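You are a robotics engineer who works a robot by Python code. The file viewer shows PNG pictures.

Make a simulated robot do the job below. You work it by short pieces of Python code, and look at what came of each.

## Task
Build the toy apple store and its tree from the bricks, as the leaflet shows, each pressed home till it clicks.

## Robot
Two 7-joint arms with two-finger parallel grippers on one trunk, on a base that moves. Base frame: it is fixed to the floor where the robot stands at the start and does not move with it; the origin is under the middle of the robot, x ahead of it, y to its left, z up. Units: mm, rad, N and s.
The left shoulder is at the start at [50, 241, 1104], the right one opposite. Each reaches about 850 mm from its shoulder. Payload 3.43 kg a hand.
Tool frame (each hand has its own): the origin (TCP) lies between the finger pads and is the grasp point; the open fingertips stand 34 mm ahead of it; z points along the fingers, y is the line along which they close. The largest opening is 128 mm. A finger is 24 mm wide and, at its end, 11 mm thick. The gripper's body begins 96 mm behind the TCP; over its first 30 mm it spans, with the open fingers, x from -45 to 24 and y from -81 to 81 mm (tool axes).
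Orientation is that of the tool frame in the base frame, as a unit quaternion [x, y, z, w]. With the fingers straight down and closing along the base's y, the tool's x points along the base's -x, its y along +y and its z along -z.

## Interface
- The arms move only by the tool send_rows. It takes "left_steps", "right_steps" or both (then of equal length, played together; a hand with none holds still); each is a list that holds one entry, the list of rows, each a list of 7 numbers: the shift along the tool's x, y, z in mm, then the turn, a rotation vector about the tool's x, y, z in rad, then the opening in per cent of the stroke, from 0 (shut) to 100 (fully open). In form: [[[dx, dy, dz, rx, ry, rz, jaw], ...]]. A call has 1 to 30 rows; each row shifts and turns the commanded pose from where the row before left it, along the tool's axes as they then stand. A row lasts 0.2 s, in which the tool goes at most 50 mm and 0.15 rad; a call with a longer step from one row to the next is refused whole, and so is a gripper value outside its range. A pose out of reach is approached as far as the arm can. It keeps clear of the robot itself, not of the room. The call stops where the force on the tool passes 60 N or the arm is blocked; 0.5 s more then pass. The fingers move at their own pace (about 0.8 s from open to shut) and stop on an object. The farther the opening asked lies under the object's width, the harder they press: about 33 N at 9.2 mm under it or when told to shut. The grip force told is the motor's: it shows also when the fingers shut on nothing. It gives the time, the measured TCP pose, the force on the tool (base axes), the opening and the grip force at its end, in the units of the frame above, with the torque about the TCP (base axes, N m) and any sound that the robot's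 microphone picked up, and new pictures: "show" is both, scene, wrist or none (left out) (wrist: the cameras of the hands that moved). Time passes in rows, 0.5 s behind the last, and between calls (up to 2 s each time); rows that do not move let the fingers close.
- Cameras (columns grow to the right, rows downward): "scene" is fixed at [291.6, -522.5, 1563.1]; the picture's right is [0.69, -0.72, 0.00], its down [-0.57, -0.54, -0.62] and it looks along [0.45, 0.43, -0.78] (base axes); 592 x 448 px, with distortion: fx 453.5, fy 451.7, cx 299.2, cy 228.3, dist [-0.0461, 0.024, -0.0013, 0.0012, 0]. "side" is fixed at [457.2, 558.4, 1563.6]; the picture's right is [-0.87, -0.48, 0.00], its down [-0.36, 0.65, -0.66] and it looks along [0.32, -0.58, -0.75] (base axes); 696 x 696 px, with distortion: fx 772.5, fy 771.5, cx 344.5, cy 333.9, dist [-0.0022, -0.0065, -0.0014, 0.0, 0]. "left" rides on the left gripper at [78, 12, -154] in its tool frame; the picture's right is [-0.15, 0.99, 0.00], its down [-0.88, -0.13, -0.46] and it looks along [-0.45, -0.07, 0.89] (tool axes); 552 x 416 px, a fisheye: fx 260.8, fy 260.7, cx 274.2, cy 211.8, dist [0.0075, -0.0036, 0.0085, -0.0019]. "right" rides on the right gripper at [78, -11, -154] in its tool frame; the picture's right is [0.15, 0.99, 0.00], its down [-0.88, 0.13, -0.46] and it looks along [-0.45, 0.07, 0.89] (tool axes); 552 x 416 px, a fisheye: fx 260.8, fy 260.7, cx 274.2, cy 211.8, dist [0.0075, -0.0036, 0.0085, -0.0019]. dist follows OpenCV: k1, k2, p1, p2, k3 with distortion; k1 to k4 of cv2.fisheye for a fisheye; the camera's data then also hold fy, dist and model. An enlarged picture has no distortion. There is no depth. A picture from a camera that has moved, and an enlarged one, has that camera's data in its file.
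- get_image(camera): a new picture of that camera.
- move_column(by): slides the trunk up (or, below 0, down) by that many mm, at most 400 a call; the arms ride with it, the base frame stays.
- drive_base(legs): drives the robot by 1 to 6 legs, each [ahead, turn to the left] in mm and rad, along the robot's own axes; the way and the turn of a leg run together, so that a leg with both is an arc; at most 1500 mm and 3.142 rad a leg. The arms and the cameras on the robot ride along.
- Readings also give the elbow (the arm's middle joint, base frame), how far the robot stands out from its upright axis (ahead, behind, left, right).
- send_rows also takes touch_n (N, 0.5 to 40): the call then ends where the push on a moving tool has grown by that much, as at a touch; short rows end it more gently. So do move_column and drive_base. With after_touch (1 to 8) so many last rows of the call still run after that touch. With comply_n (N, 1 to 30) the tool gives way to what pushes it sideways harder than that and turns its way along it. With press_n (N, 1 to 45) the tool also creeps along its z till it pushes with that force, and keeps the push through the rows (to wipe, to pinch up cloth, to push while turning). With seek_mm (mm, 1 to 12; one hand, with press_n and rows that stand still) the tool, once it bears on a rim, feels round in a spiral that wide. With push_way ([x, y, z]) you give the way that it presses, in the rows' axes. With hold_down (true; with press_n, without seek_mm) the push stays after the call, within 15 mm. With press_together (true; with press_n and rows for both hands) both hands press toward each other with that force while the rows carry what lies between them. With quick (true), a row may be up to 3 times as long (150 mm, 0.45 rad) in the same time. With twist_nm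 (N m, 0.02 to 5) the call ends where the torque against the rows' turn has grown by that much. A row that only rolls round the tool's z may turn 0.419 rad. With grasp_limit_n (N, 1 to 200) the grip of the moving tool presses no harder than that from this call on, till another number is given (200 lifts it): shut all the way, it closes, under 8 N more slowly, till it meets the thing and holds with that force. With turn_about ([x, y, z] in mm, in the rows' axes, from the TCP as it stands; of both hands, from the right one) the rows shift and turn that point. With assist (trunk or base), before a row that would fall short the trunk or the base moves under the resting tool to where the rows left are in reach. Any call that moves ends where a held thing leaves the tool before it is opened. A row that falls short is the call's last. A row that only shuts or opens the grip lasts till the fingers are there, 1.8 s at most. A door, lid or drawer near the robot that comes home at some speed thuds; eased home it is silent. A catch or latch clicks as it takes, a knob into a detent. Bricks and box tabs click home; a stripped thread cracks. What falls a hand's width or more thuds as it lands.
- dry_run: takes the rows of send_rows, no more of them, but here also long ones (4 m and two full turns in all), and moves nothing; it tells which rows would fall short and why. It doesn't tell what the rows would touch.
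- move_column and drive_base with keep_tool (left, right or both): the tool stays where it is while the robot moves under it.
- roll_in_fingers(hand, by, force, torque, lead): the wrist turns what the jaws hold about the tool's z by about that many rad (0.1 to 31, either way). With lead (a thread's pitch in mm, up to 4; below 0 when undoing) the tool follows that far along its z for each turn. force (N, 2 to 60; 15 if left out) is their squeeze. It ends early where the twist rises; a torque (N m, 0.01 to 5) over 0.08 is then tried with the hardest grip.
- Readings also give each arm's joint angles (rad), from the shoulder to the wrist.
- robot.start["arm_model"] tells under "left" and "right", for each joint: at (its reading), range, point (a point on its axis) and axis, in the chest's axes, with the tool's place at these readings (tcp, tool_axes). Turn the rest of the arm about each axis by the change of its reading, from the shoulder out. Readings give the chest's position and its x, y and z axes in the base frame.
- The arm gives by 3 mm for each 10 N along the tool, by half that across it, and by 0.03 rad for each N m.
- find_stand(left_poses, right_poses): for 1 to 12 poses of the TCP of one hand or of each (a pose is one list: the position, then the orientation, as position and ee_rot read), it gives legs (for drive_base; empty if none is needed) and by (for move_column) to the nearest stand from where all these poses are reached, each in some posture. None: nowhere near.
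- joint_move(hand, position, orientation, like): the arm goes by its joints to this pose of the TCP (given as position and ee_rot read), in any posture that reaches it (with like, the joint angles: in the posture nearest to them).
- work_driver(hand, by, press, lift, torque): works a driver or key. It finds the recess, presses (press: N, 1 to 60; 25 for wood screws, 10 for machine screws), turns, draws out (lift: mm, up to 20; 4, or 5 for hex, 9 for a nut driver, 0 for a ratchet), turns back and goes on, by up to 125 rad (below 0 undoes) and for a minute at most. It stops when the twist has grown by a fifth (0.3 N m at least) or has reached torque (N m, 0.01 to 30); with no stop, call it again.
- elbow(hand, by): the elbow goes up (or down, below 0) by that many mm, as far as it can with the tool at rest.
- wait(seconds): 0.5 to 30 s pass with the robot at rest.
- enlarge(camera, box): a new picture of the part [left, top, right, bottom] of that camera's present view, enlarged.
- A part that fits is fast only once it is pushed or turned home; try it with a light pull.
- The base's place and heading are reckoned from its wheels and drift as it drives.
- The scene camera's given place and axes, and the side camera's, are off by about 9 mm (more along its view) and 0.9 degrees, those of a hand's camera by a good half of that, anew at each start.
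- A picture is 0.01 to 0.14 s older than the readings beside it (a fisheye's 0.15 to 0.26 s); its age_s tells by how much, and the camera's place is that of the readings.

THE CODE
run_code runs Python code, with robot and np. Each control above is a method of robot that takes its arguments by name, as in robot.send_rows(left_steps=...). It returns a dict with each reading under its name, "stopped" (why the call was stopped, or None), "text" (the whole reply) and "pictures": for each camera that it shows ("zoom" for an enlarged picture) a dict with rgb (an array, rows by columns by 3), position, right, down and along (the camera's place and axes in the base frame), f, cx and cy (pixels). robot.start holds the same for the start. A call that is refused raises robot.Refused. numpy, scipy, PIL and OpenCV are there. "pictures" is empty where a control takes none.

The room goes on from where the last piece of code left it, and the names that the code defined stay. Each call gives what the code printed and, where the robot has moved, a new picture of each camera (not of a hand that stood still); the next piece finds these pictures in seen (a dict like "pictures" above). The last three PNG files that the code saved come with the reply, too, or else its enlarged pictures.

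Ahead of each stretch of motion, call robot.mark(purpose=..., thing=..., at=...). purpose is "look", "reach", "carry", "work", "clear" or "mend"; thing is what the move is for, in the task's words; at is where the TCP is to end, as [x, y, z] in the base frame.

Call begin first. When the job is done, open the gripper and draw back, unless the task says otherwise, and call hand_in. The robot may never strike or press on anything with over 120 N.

Request:
begin()

```text
The code runs in /workdir/runs/start0.
t: 0.0
left_position: [441.0, 10.6, 994.5]
left_ee_rot: [0.0, 1.0, 0.0, 0.0]
left_ft_force: [0.8, 0.7, 0.7]
left_wrist_torque: [0.05, 0.0, 0.01]
left_grip_width: 127.9
left_grip_force: 0.0
left_joint angles: [1.669, 0.201, -1.29, 1.515, -1.487, 1.874, -1.801]
left_elbow: [353.9, 282.9, 1139.0]
right_position: [364.3, -355.5, 988.4]
right_ee_rot: [0.001, 1.0, 0.0, 0.0]
right_ft_force: [0.0, 0.0, -0.3]
right_wrist_torque: [-0.02, 0.02, 0.02]
right_grip_width: 128.0
right_grip_force: 0.0
right_joint angles: [-0.312, 2.016, 0.494, 2.035, -1.127, 1.51, -2.512]
right_elbow: [108.3, -516.2, 1234.2]
trunk travel left (down, up): [-275.0, 126.0]
robot x, y, heading: [-2.1, -0.7, 0.002]
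stands out: [485.0, 280.0, 347.0, 590.0]
chest position: [-0.4, 0.5, 1103.6]
chest axes: [[1.0, 0.0, 0.0], [0.0, 1.0, 0.0], [0.0, 0.0, 1.0]]
at 0 s; pictures: scene, right, left, side
```

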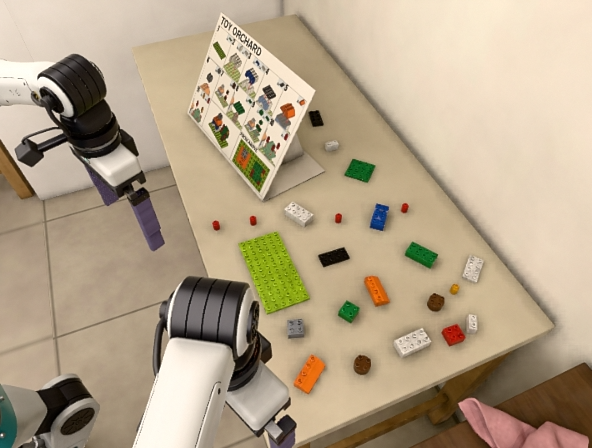

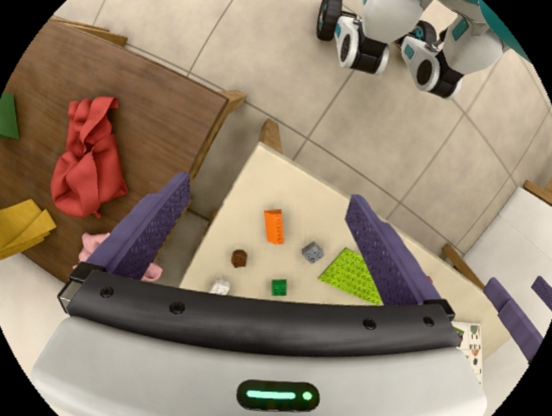

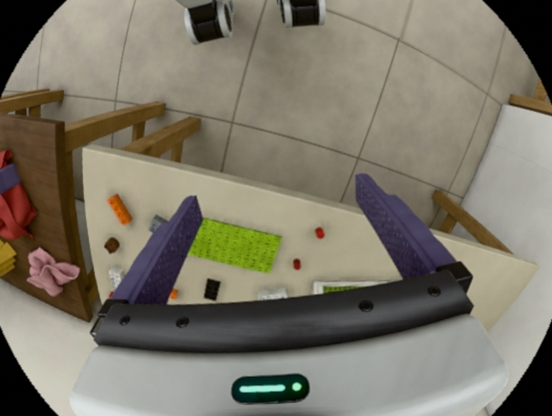

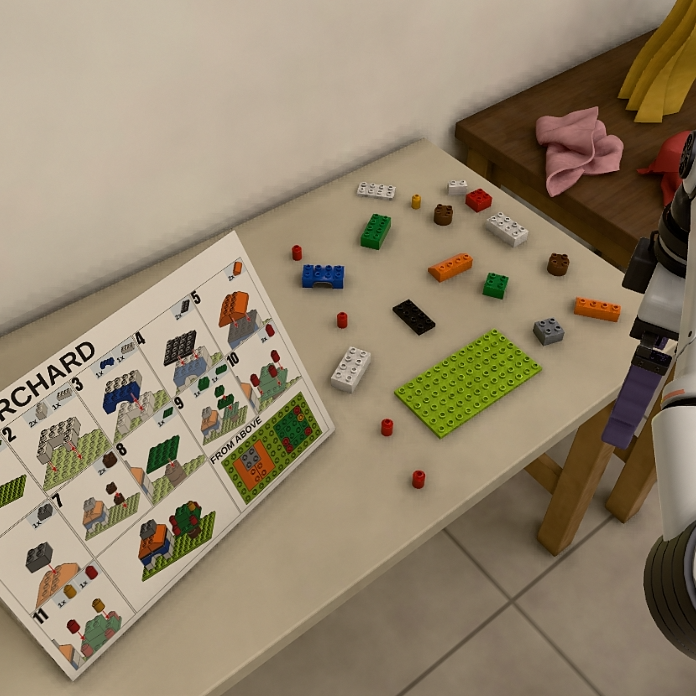

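```python
print(robot.start.keys())
print(robot.start['text'])
from PIL import Image
r=robot.enlarge(camera='side', box=[0,225,340,690])
p=r['pictures']['zoom']; print(p['rgb'].shape, {k:v for k,v in p.items() if k!='rgb'})
r=robot.enlarge(camera='scene', box=[180,5,325,205])
p=r['pictures']['zoom']; print(p['rgb'].shape, {k:v for k,v in p.items() if k!='rgb'})
```

```text
dict_keys(['stopped', 'text', 't', 'left_position', 'left_ee_rot', 'left_ft_force', 'left_wrist_torque', 'left_grip_width', 'left_grip_force', 'left_joint angles', 'left_elbow', 'right_position', 'right_ee_rot', 'right_ft_force', 'right_wrist_torque', 'right_grip_width', 'right_grip_force', 'right_joint angles', 'right_elbow', 'trunk travel left (down, up)', 'robot x, y, heading', 'stands out', 'chest position', 'chest axes', 'pictures', 'arm_model'])
t: 0.0
left_position: [441.0, 10.6, 994.5]
left_ee_rot: [0.0, 1.0, 0.0, 0.0]
left_ft_force: [0.8, 0.7, 0.7]
left_wrist_torque: [0.05, 0.0, 0.01]
left_grip_width: 127.9
left_grip_force: 0.0
left_joint angles: [1.669, 0.201, -1.29, 1.515, -1.487, 1.874, -1.801]
left_elbow: [353.9, 282.9, 1139.0]
right_position: [364.3, -355.5, 988.4]
right_ee_rot: [0.001, 1.0, 0.0, 0.0]
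right_ft_force: [0.0, 0.0, -0.3]
right_wrist_torque: [-0.02, 0.02, 0.02]
right_grip_width: 128.0
right_grip_force: 0.0
right_joint angles: [-0.312, 2.016, 0.494, 2.035, -1.127, 1.51, -2.512]
right_elbow: [108.3, -516.2, 1234.2]
trunk travel left (down, up): [-275.0, 126.0]
robot x, y, heading: [-2.1, -0.7, 0.002]
stands out: [485.0, 280.0, 347.0, 590.0]
chest position: [-0.4, 0.5, 1103.6]
chest axes: [[1.0, 0.0, 0.0], [0.0, 1.0, 0.0], [0.0, 0.0, 1.0]]
(696, 696, 3) {'position': array([ 457.2,  558.4, 1563.6]), 'right': array([-0.8748, -0.4845,  0.    ]), 'down': array([-0.362 ,  0.6535, -0.6648]), 'along': array([ 0.3221, -0.5815, -0.747 ]), 'f': 1150.8, 'cx': 545.6, 'cy': 162.2, 'age_s': 0.034}
(450, 592, 3) {'position': array([ 291.6, -522.5, 1563.1]), 'right': array([ 0.6939, -0.7201,  0.    ]), 'down': array([-0.5652, -0.5446, -0.6196]), 'along': array([ 0.4462,  0.4299, -0.7849]), 'f': 1004.9, 'cx': 401.0, 'cy': 502.1, 'age_s': 0.04}
at 0 s; pictures: 002_zoom.png, 003_zoom.png
```

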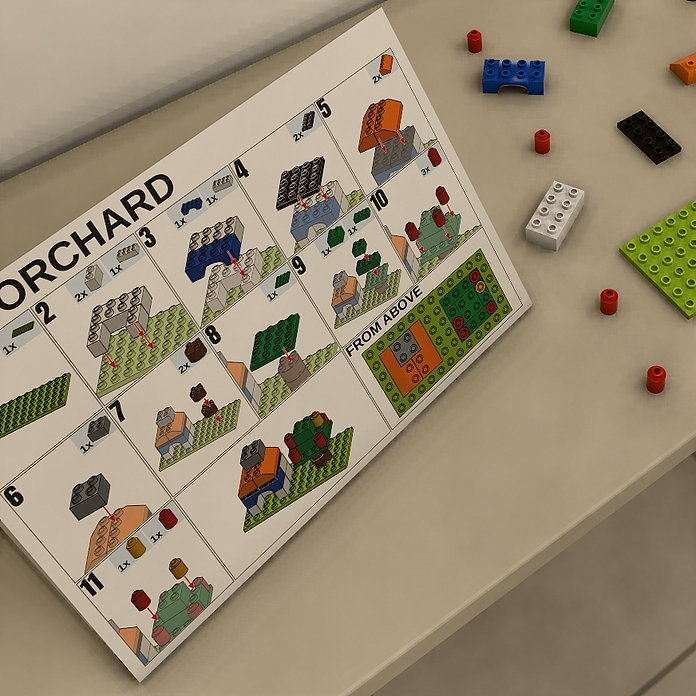

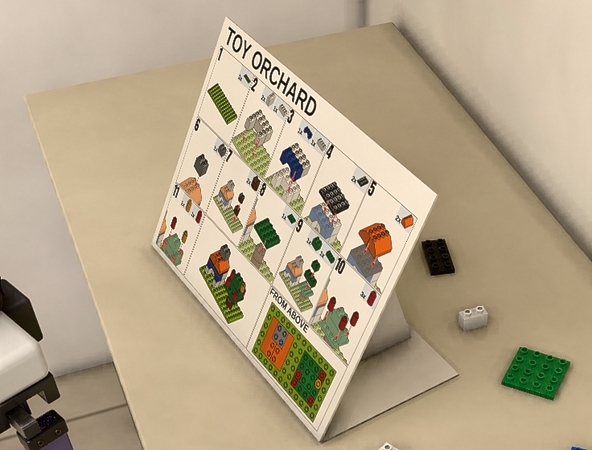

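```python
import cv2
def tiles(cam, box, step, ):
    out=[]
    l,t,r_,b=box
    W,H=(696,696) if cam=='side' else (592,448)
    w,h=W/6,H/6
    y=t
    while True:
        x=l
        while True:
            xx=min(x,W-w); yy=min(y,H-h)
            p=robot.enlarge(camera=cam, box=[xx,yy,xx+w,yy+h])['pictures']['zoom']
            out.append(p)
            if x+w>=r_: break
            x+=w*step
        if y+h>=b: break
        y+=h*step
    return out
def mosaic(ts):
    f=ts[0]['f']
    # virtual picture with focal f
    lo=np.array([min(-t['cx']*f/t['f'] for t in ts),min(-t['cy']*f/t['f'] for t in ts)])
    hi=np.array([max((t['rgb'].shape[1]-t['cx'])*f/t['f'] for t in ts),max((t['rgb'].shape[0]-t['cy'])*f/t['f'] for t in ts)])
    lo=np.floor(lo); sz=np.ceil(hi-lo).astype(int)
    acc=np.zeros((sz[1],sz[0],3),np.float32); w=np.zeros((sz[1],sz[0]),np.float32)
    for t in ts:
        s=f/t['f']
        M=np.array([[s,0,-t['cx']*s-lo[0]],[0,s,-t['cy']*s-lo[1]]])
        h_,w_=t['rgb'].shape[:2]
        m=np.minimum.outer(np.minimum(np.arange(h_),np.arange(h_)[::-1]),np.minimum(np.arange(w_),np.arange(w_)[::-1])).astype(np.float32)
        m=np.clip(m,0,30)+1e-3
        acc+=cv2.warpAffine(t['rgb'].astype(np.float32)*m[...,None],M,tuple(int(a) for a in sz),flags=cv2.INTER_LINEAR)
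        w+=cv2.warpAffine(m,M,tuple(int(a) for a in sz),flags=cv2.INTER_LINEAR)
    img=(acc/np.maximum(w,1e-6)[...,None]).clip(0,255).astype(np.uint8)
    d={k:ts[0][k] for k in ('position','right','down','along')}
    d.update(rgb=img,f=f,cx=-lo[0],cy=-lo[1])
    return d
import time
t0=time.time()
ts=tiles('side',[0,130,696,696],0.9); print(len(ts),time.time()-t0, [t['f'] for t in ts][:10])
SIDE0=mosaic(ts); print(SIDE0['rgb'].shape,SIDE0['f'],SIDE0['cx'],SIDE0['cy'])
ts=tiles('scene',[120,0,570,448],0.9); print(len(ts),time.time()-t0, [t['f'] for t in ts][:10])
SCENE0=mosaic(ts); print(SCENE0['rgb'].shape,SCENE0['f'],SCENE0['cx'],SCENE0['cy'])
Image.fromarray(SIDE0['rgb']).save('side0.png')
Image.fromarray(SCENE0['rgb']).save('scene0.png')
```

```text
42 62.082377910614014 [4627.2, 4630.6, 4633.9, 4633.9, 4633.9, 4630.6, 4627.2, 4623.9, 4627.2, 4630.6]
(3405, 4188, 3) 4627.2 2073.0 1222.0
35 126.96587085723877 [2637.4, 2660.4, 2669.1, 2648.8, 2640.2, 2669.0, 2692.7, 2695.7, 2677.9, 2644.8]
(2665, 2694, 3) 2637.4 1065.0 1354.0
at 0 s; pictures: 078_zoom.png, 079_zoom.png, 080_zoom.png
```

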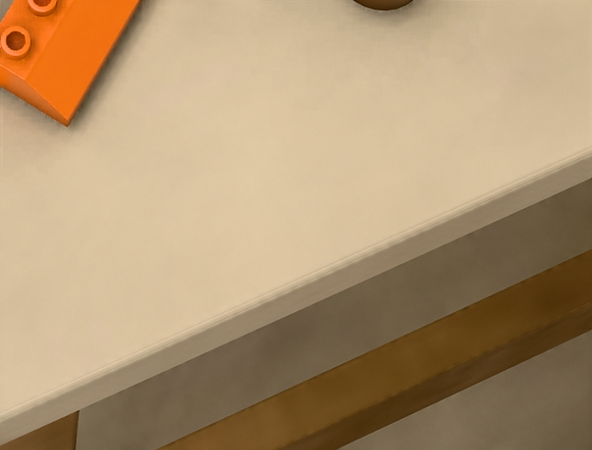

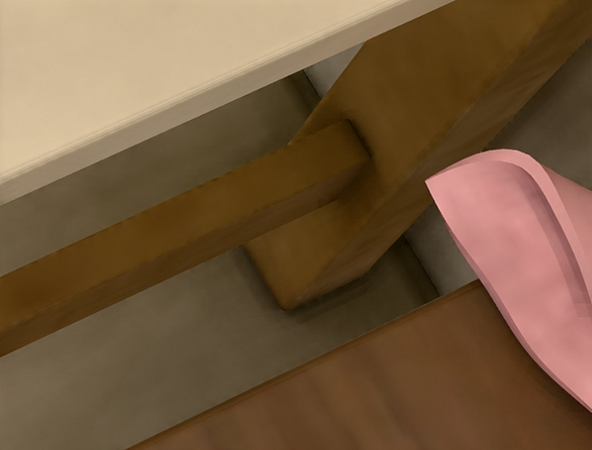

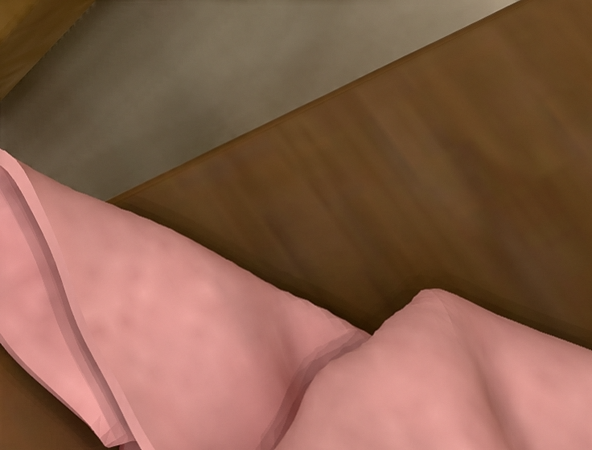

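```python
import os
print(os.getcwd(), os.listdir('.')[:5])
def proj(c,P):
    P=np.asarray(P,float)-c['position']
    z=P@c['along']
    return np.stack([c['cx']+c['f']*(P@c['right'])/z, c['cy']+c['f']*(P@c['down'])/z],-1)
def ray(c,uv):
    uv=np.asarray(uv,float)
    d=c['along']+((uv[...,0:1]-c['cx'])/c['f'])*c['right']+((uv[...,1:2]-c['cy'])/c['f'])*c['down']
    return d/np.linalg.norm(d,axis=-1,keepdims=True)
def hit(c,uv,z):
    d=ray(c,uv); return c['position']+d*((z-c['position'][2])/d[...,2:3])
def conv(uv,a,b):
    uv=np.asarray(uv,float)
    return (uv-[a['cx'],a['cy']])/a['f']*b['f']+[b['cx'],b['cy']]
z1={'f':1150.8,'cx':545.6,'cy':162.2}
z2={'f':1004.9,'cx':401.0,'cy':502.1}
# scene: leaflet corners
c_sc=conv([[226,16],[438,194],[321,442],[151,246]],z2,SCENE0)
W,H=2100,1485
Hs=cv2.getPerspectiveTransform(c_sc.astype(np.float32),np.float32([[0,0],[W,0],[W,H],[0,H]]))
L2=cv2.warpPerspective(SCENE0['rgb'],Hs,(W,H),flags=cv2.INTER_CUBIC)
Image.fromarray(L2).resize((1400,990)).save('leaf_scene.png')
Image.fromarray(SIDE0['rgb']).resize((1396,1135)).save('side_small.png')
Image.fromarray(SCENE0['rgb']).resize((1347,1332)).save('scene_small.png')
```

```text
/workdir/runs/start0 ['now.json', '.link', '.new', '.mark', 'side0.png']
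at 0 s; pictures: leaf_scene.png, side_small.png, scene_small.png
```

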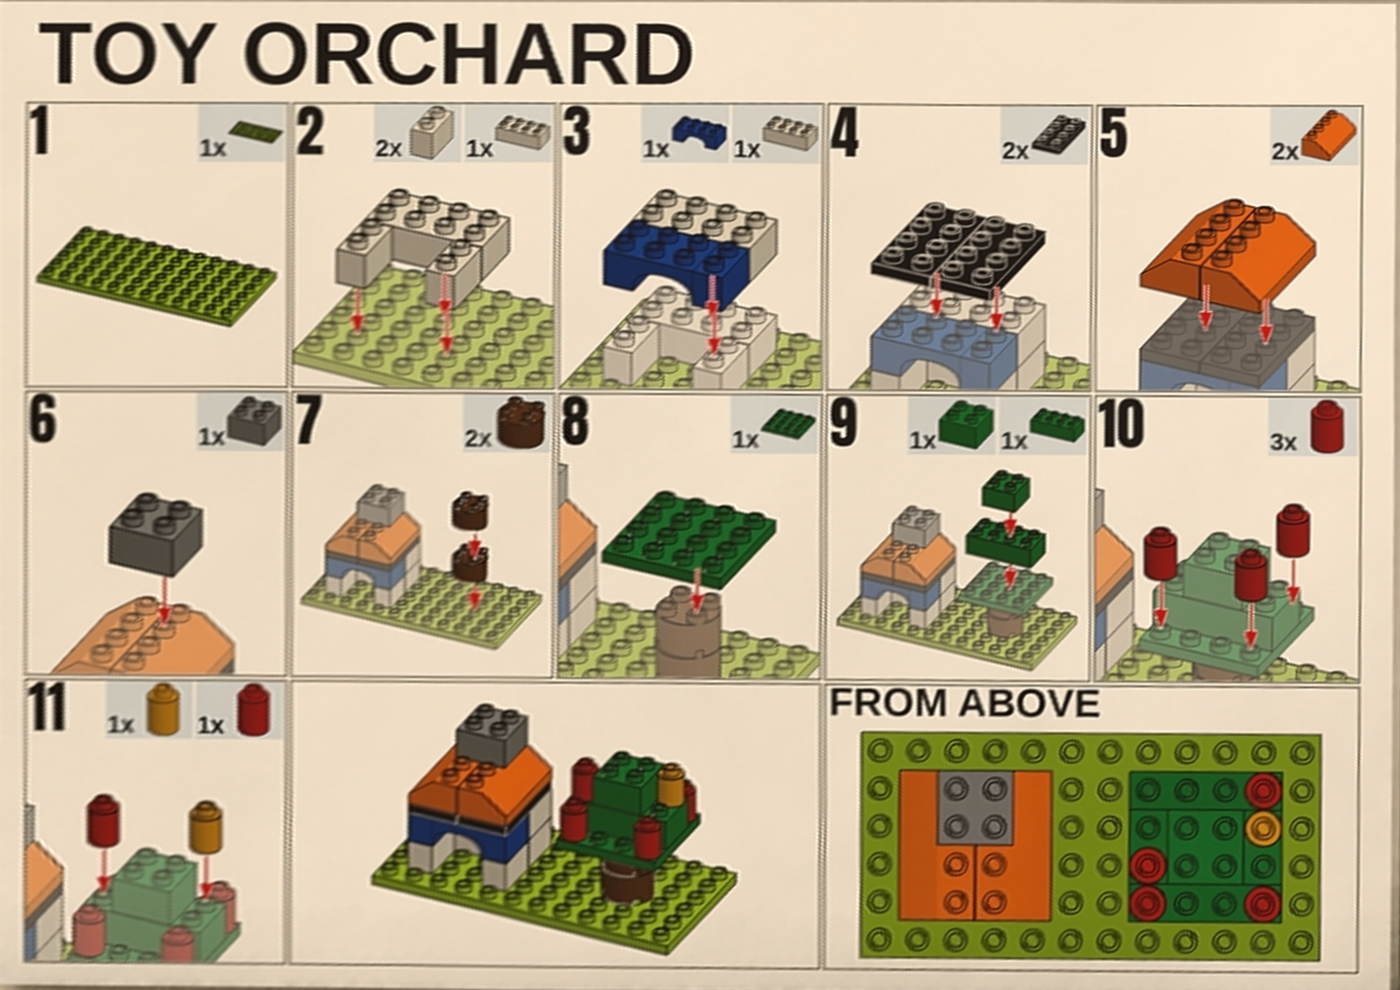

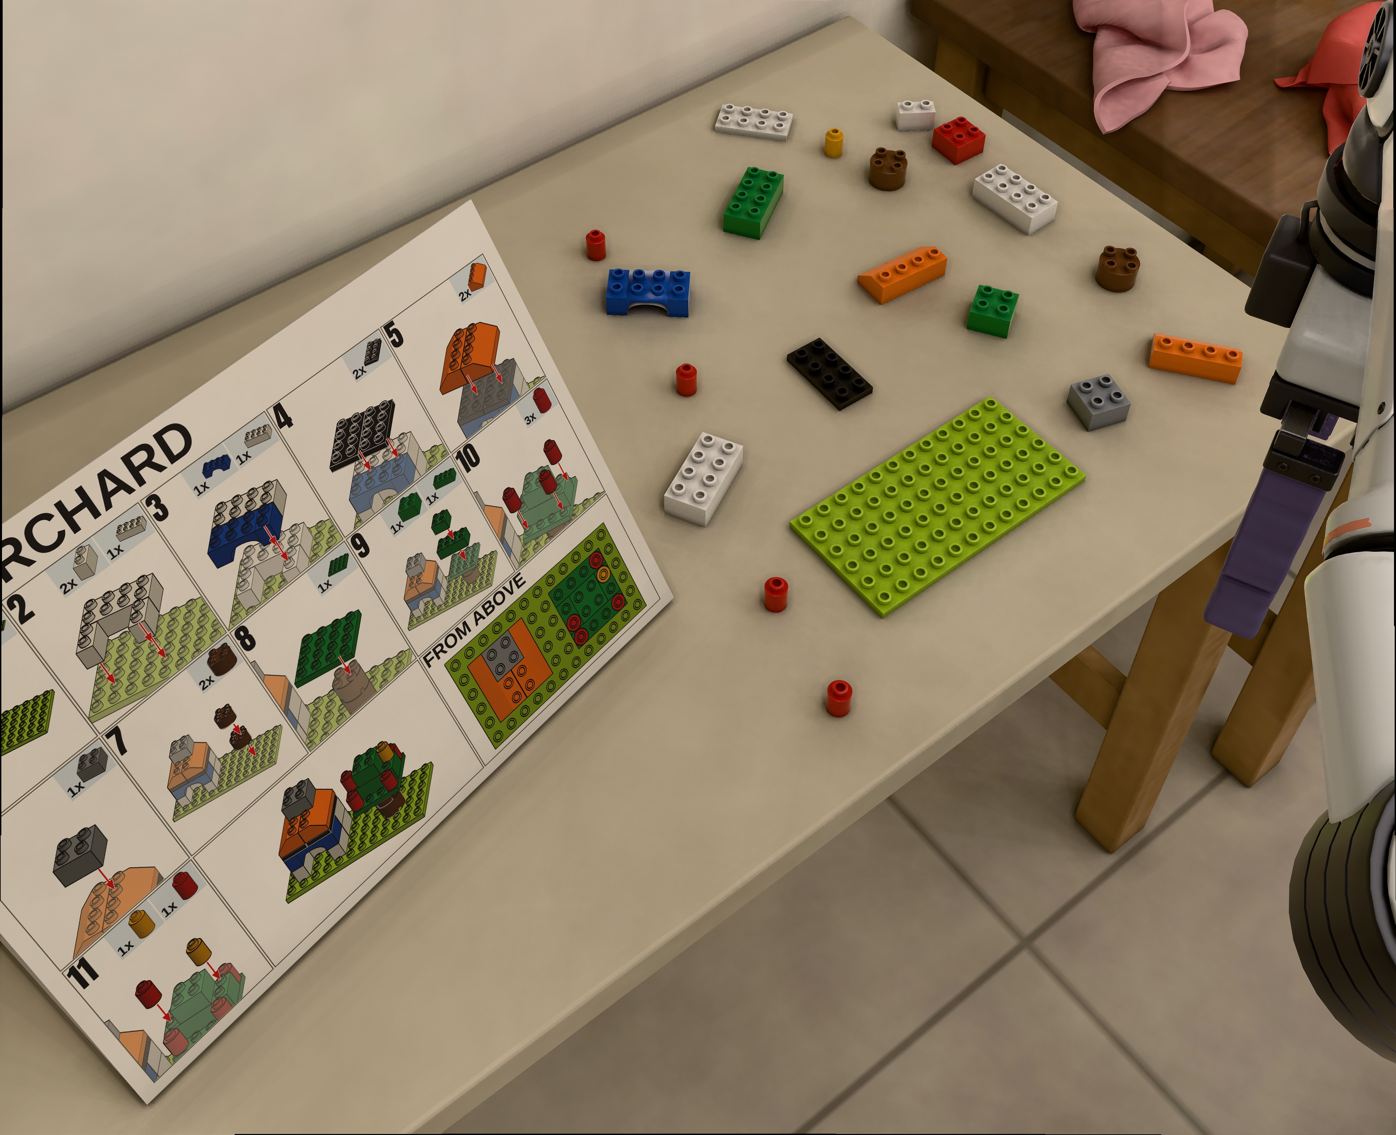

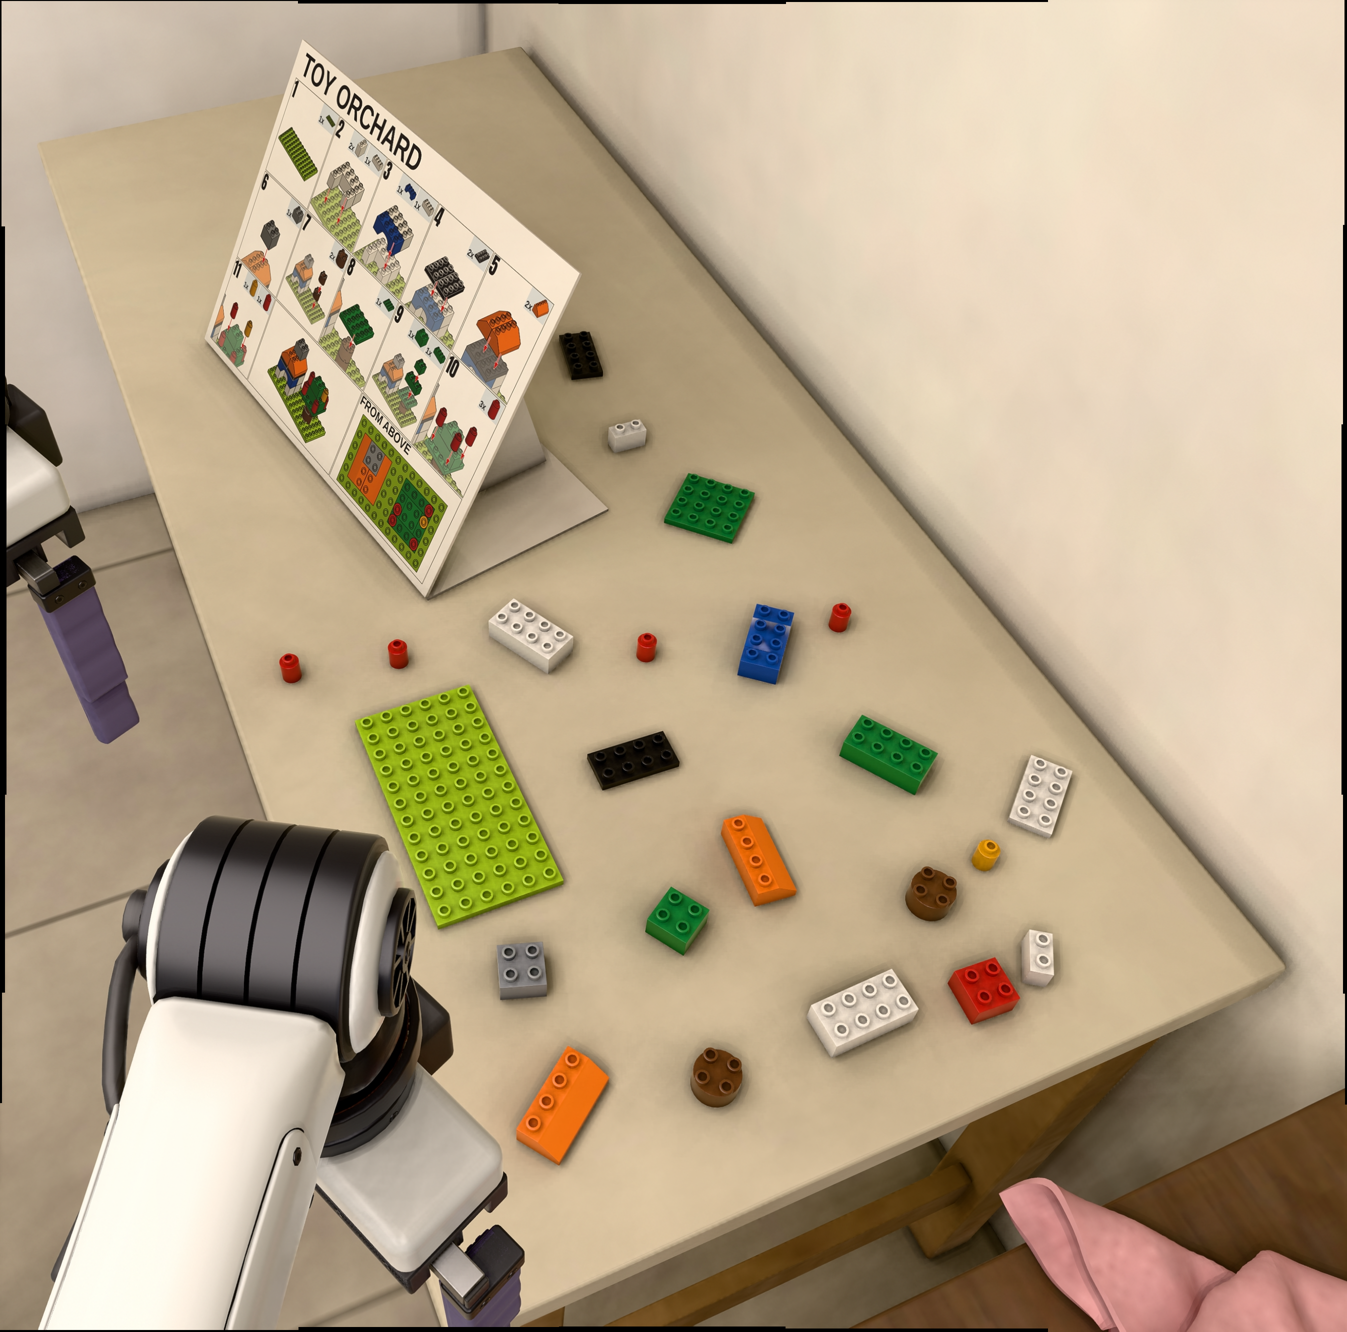

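```python
# side: known points: top-right, bottom-right, bottom-left corners + inner features
src=np.float32([[471,200],[674,598],[147,1104],[485,255],[660,601],[154,1082],[484,765],[274,968]])*3+1
dst=np.float32([[1400,0],[1400,990],[0,990],[1362,106],[1358,972],[24,962],[822,968],[288,963]])*1.5
Hh,_=cv2.findHomography(src,dst)
L1=cv2.warpPerspective(SIDE0['rgb'],Hh,(W,H),flags=cv2.INTER_CUBIC)
Image.fromarray(L1[130:600,420:2100]).save('l1a.png')
Image.fromarray(L1[580:1040,0:2100]).save('l1b.png')
Image.fromarray(L1[1000:1485,0:2100]).save('l1c.png')
```

```text
at 0 s; pictures: l1a.png
```

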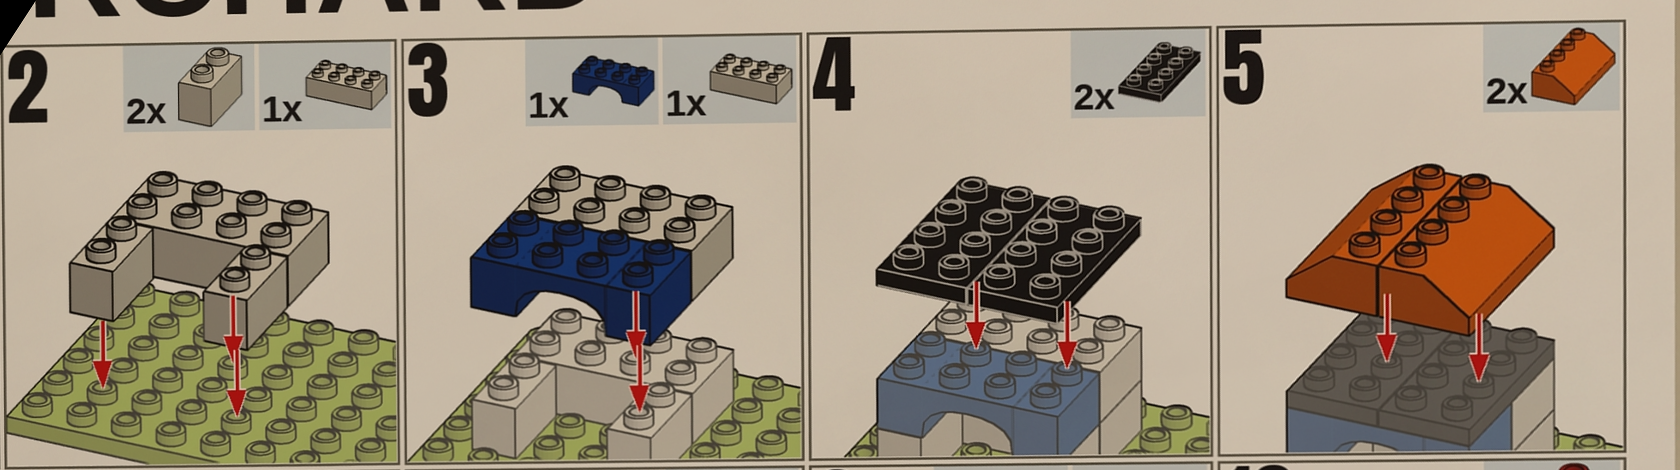

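View /workdir/runs/start0/l1b.png

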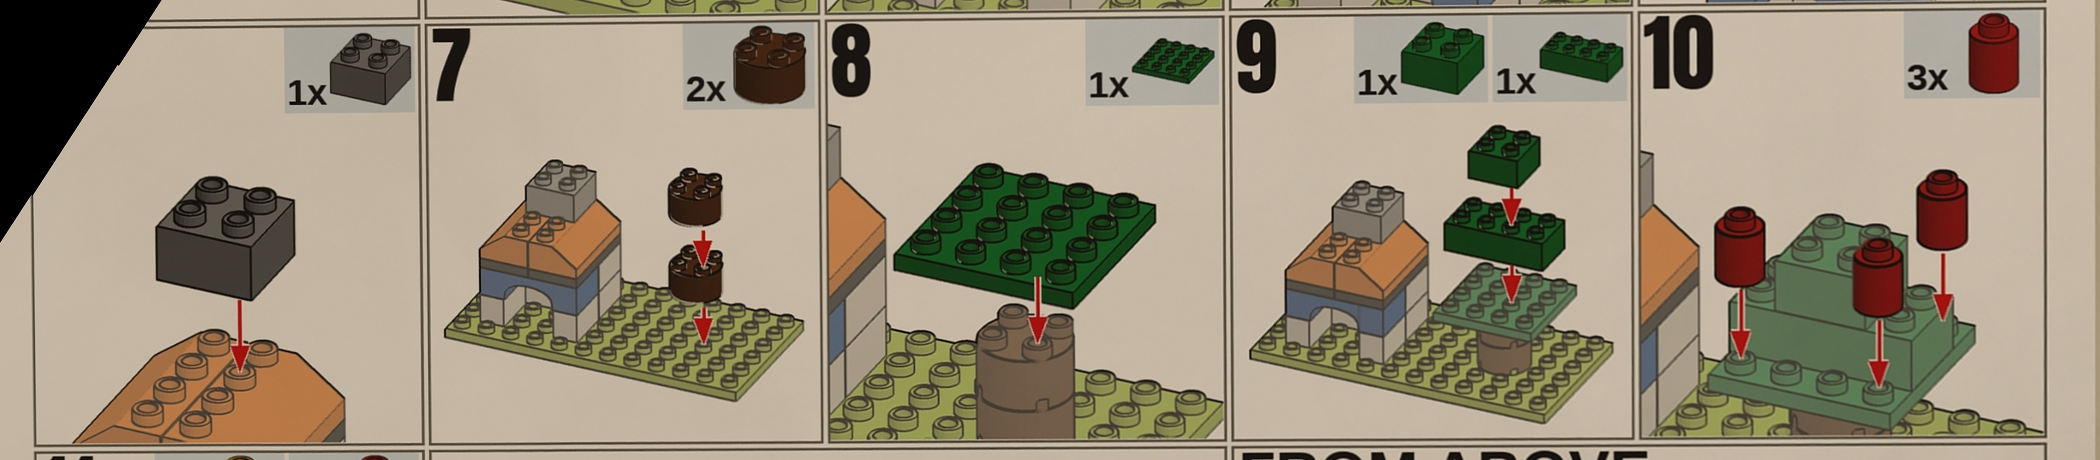

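View /workdir/runs/start0/l1c.png

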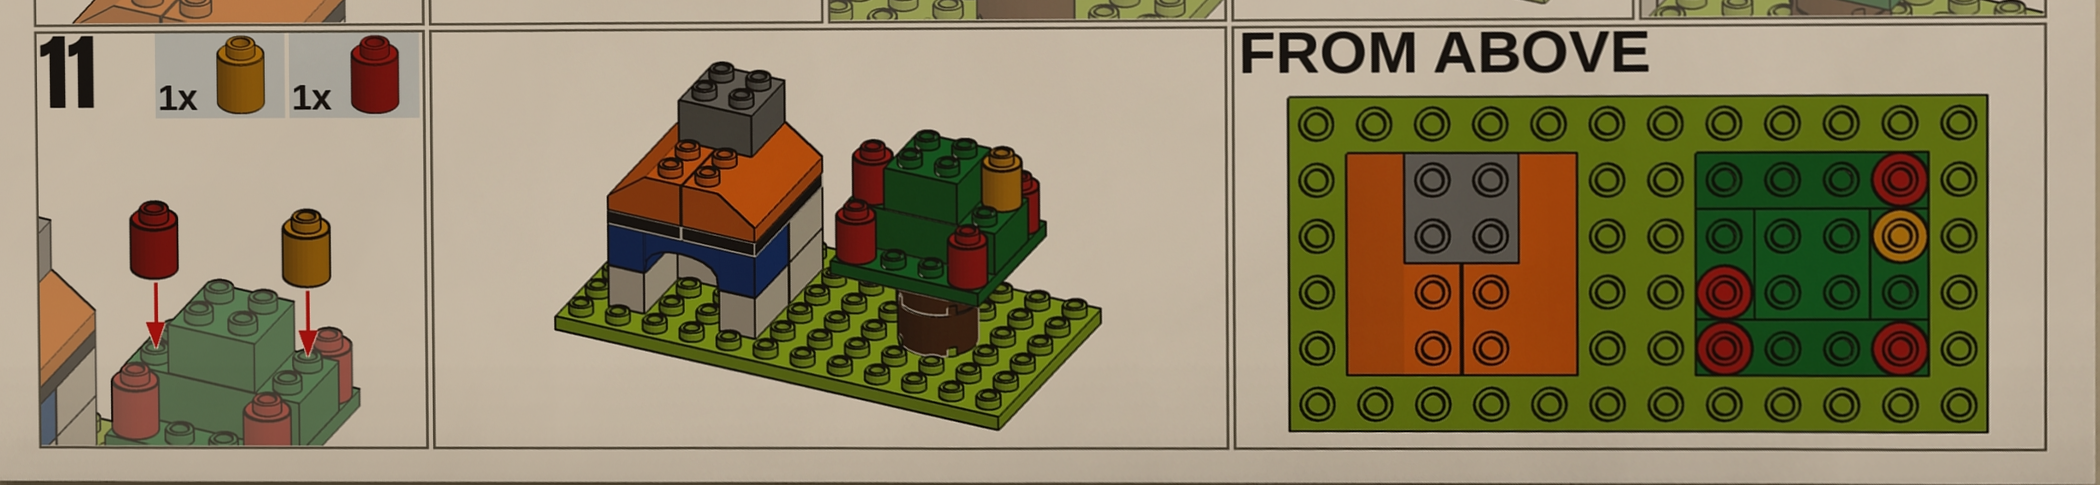

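```python
def tri(cams,uvs):
    A=np.zeros((3,3));b=np.zeros(3)
    for c,uv in zip(cams,uvs):
        d=ray(c,uv); M=np.eye(3)-np.outer(d,d); A+=M; b+=M@c['position']
    P=np.linalg.solve(A,b)
    res=[np.linalg.norm(np.cross(P-c['position'],ray(c,uv))) for c,uv in zip(cams,uvs)]
    return P,res
# plate corner studs (side small coords*3, scene small*2)
sd=np.array([[806,522],[991,403],[1070,470],[886,596]])*3+1
sc=np.array([[463,691],[549,873],[443,910],[366,722]])*2+.5
Ps=[]
for a,b in zip(sd,sc):
    P,res=tri([SIDE0,SCENE0],[a,b]); print(P.round(1),np.round(res,1)); Ps.append(P)
Ps=np.array(Ps); print(np.linalg.norm(Ps-np.roll(Ps,1,0),axis=1))
def crop(c,P,half,name=None,scale=1):
    u,v=proj(c,P); u=int(u);v=int(v)
    im=Image.fromarray(c['rgb']).crop((u-half,v-half,u+half,v+half))
    if scale!=1: im=im.resize((int(2*half*scale),)*2,Image.BICUBIC)
    if name: im.save(name)
    return im,(u-half,v-half)
Image.fromarray(SIDE0['rgb'][1100:1900,2300:3500]).save('a.png')
Image.fromarray(SIDE0['rgb'][250:1250,1700:3300]).save('b.png')
```

```text
[705.5 -38.7 732.8] [8.6 8.6]
[ 634.9 -200.6  732.5] [7.4 7.4]
[ 562.6 -167.3  732.8] [6.6 6.6]
[631.9  -7.1 735.2] [7.7 7.7]
[ 80.12505577 176.66165555  79.62523311 174.53521508]
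at 0 s; pictures: a.png, b.png
```

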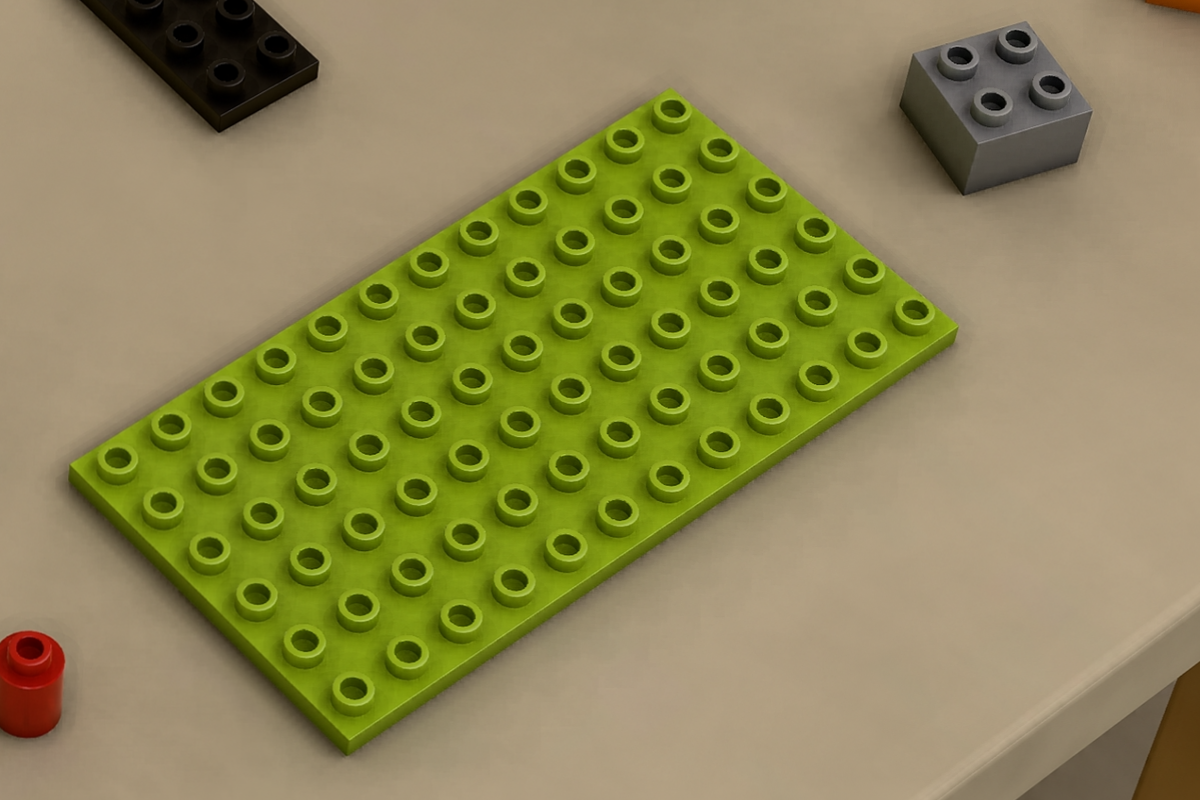

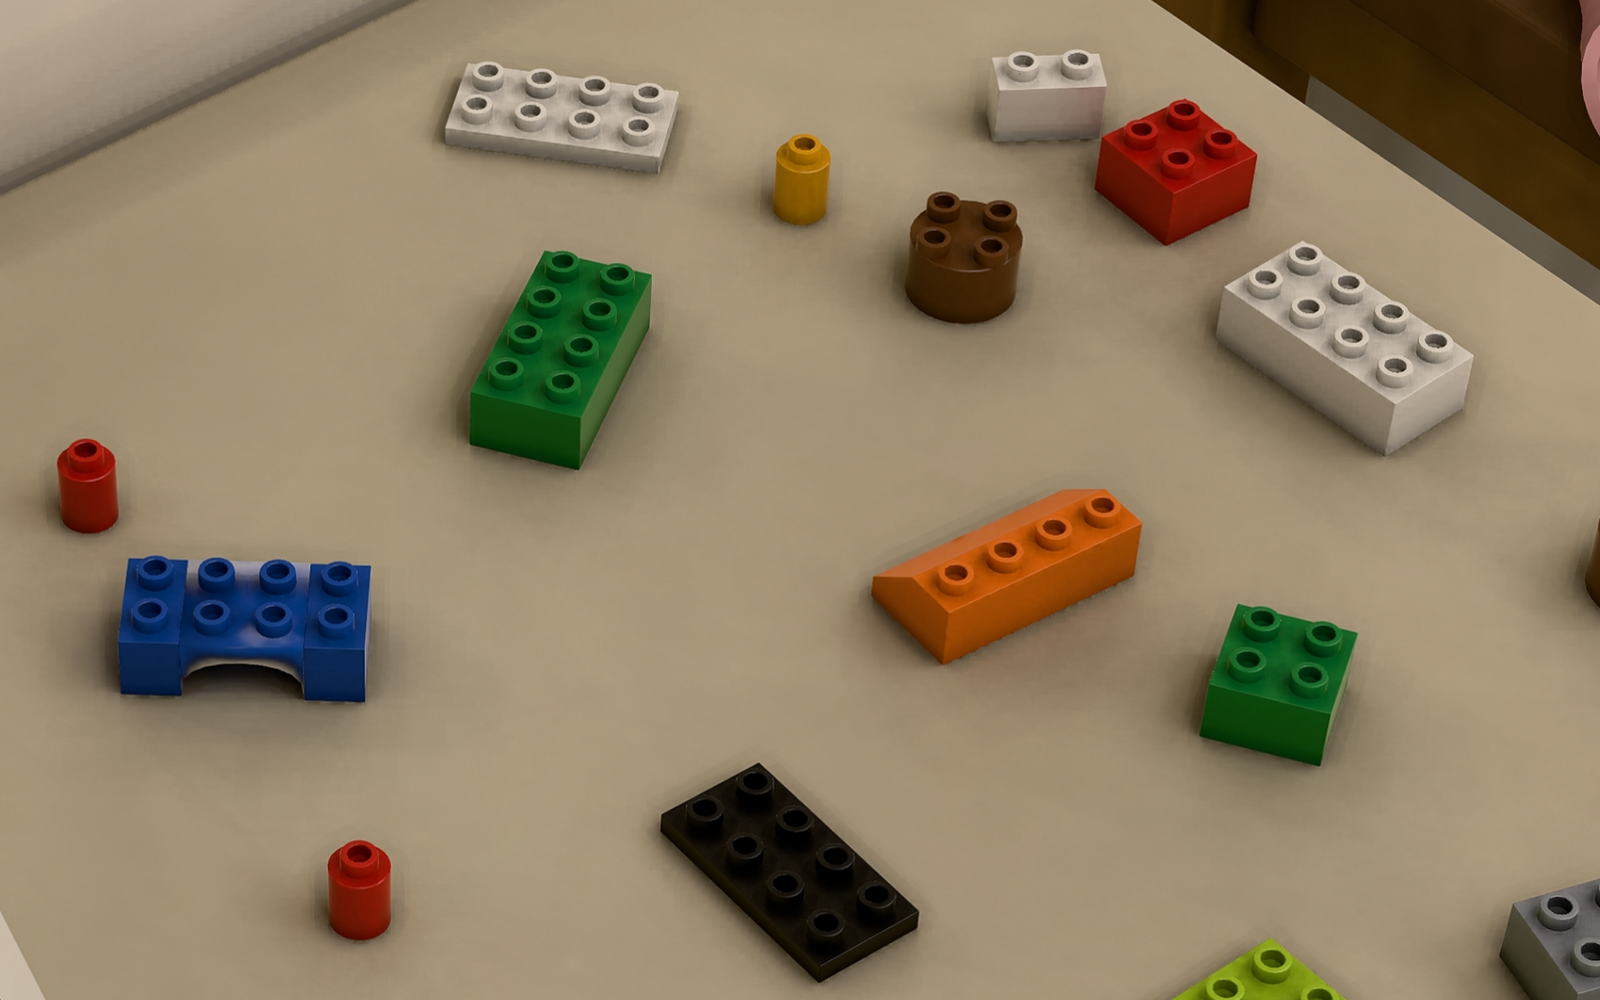

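```python
from PIL import ImageDraw
def ortho(c,z,x0,x1,y0,y1,s=2.0,grid=50):
    # picture: up = +x, left = +y
    ys=y1-np.arange(int((y1-y0)*s))/s; xs=x1-np.arange(int((x1-x0)*s))/s
    X,Y=np.meshgrid(xs,ys,indexing='ij')
    uv=proj(c,np.stack([X,Y,np.full_like(X,z)],-1)).astype(np.float32)
    im=Image.fromarray(cv2.remap(c['rgb'],uv[...,0],uv[...,1],cv2.INTER_AREA if 0 else cv2.INTER_LINEAR))
    if grid:
        d=ImageDraw.Draw(im)
        for x in np.arange(np.ceil(x0/grid)*grid,x1,grid):
            for y in np.arange(np.ceil(y0/grid)*grid,y1,grid):
                u,v=(y1-y)*s,(x1-x)*s; d.line([u-3,v,u+3,v],fill=(0,0,255)); d.line([u,v-3,u,v+3],fill=(0,0,255))
            d.text((0,(x1-x)*s),str(int(x)),fill=(0,0,255))
        for y in np.arange(np.ceil(y0/grid)*grid,y1,grid): d.text(((y1-y)*s,0),str(int(y)),fill=(0,0,255))
    return im
ortho(SCENE0,745,400,1150,-550,450,1.5).save('a.png')
ortho(SIDE0,745,400,1150,-550,450,1.5).save('b.png')
import json
print(robot.start['arm_model'])
```

```text
{'left': {'at': [1.66888, 0.20071, -1.2898, 1.5146, -1.48772, 1.87501, -1.80135], 'range': [[-1.15192, 2.96706], [-0.40143, 2.56563], [-2.56563, 2.56563], [0.03491, 2.51327], [-2.86234, 2.86234], [-2.00713, 2.00713], [-3.00197, 3.00197]], 'point': [[50.0, 176.8, 0.0], [50.0, 241.2, 0.0], [140.7, 259.7, 8.9], [355.6, 284.1, 35.6], [395.8, 200.0, 66.0], [440.3, 10.5, 127.1], [440.3, 10.5, 72.1]], 'axis': [[0.0, -1.0, 0.0], [-0.0979, 0.0, 0.9952], [-0.9752, -0.1993, -0.0959], [0.1491, -0.2718, -0.9508], [-0.218, 0.9288, -0.2997], [0.9735, 0.2285, 0.0], [0.0, 0.0001, 1.0]], 'slides': [False, False, False, False, False, False, False], 'tcp': [440.3, 10.5, -108.9], 'tool_axes': [[-1.0, 0.0, 0.0], [0.0, 1.0, -0.0001], [0.0, -0.0001, -1.0]]}, 'right': {'at': [-0.31206, 2.01638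, 0.49428, 2.03488, -1.12801, 1.50971, -2.5117], 'range': [[-1.15192, 2.96706], [-0.40143, 2.56563], [-2.56563, 2.56563], [0.03491, 2.51327], [-2.86234, 2.86234], [-2.00713, 2.00713], [-3.00197, 3.00197]], 'point': [[50.0, -176.7, 0.0], [50.0, -241.1, 0.0], [62.3, -325.1, 38.1], [110.4, -516.8, 129.9], [199.0, -474.8, 132.6], [363.7, -355.1, 120.2], [363.7, -355.1, 65.2]], 'axis': [[0.0, -1.0, 0.0], [-0.9517, 0.0, 0.307], [0.1323, -0.9023, 0.4102], [-0.2076, 0.3794, 0.9016], [0.8075, 0.5867, -0.061], [-0.5879, 0.809, -0.0006], [0.0004, -0.0004, -1.0]], 'slides': [False, False, False, False, False, False, False], 'tcp': [363.8, -355.2, -115.8], 'tool_axes': [[-1.0, 0.0015, -0.0004], [0.0015, 1.0, -0.0004], [0.0004, -0.0004, -1.0]]}}
at 0 s; pictures: a.png, b.png
```

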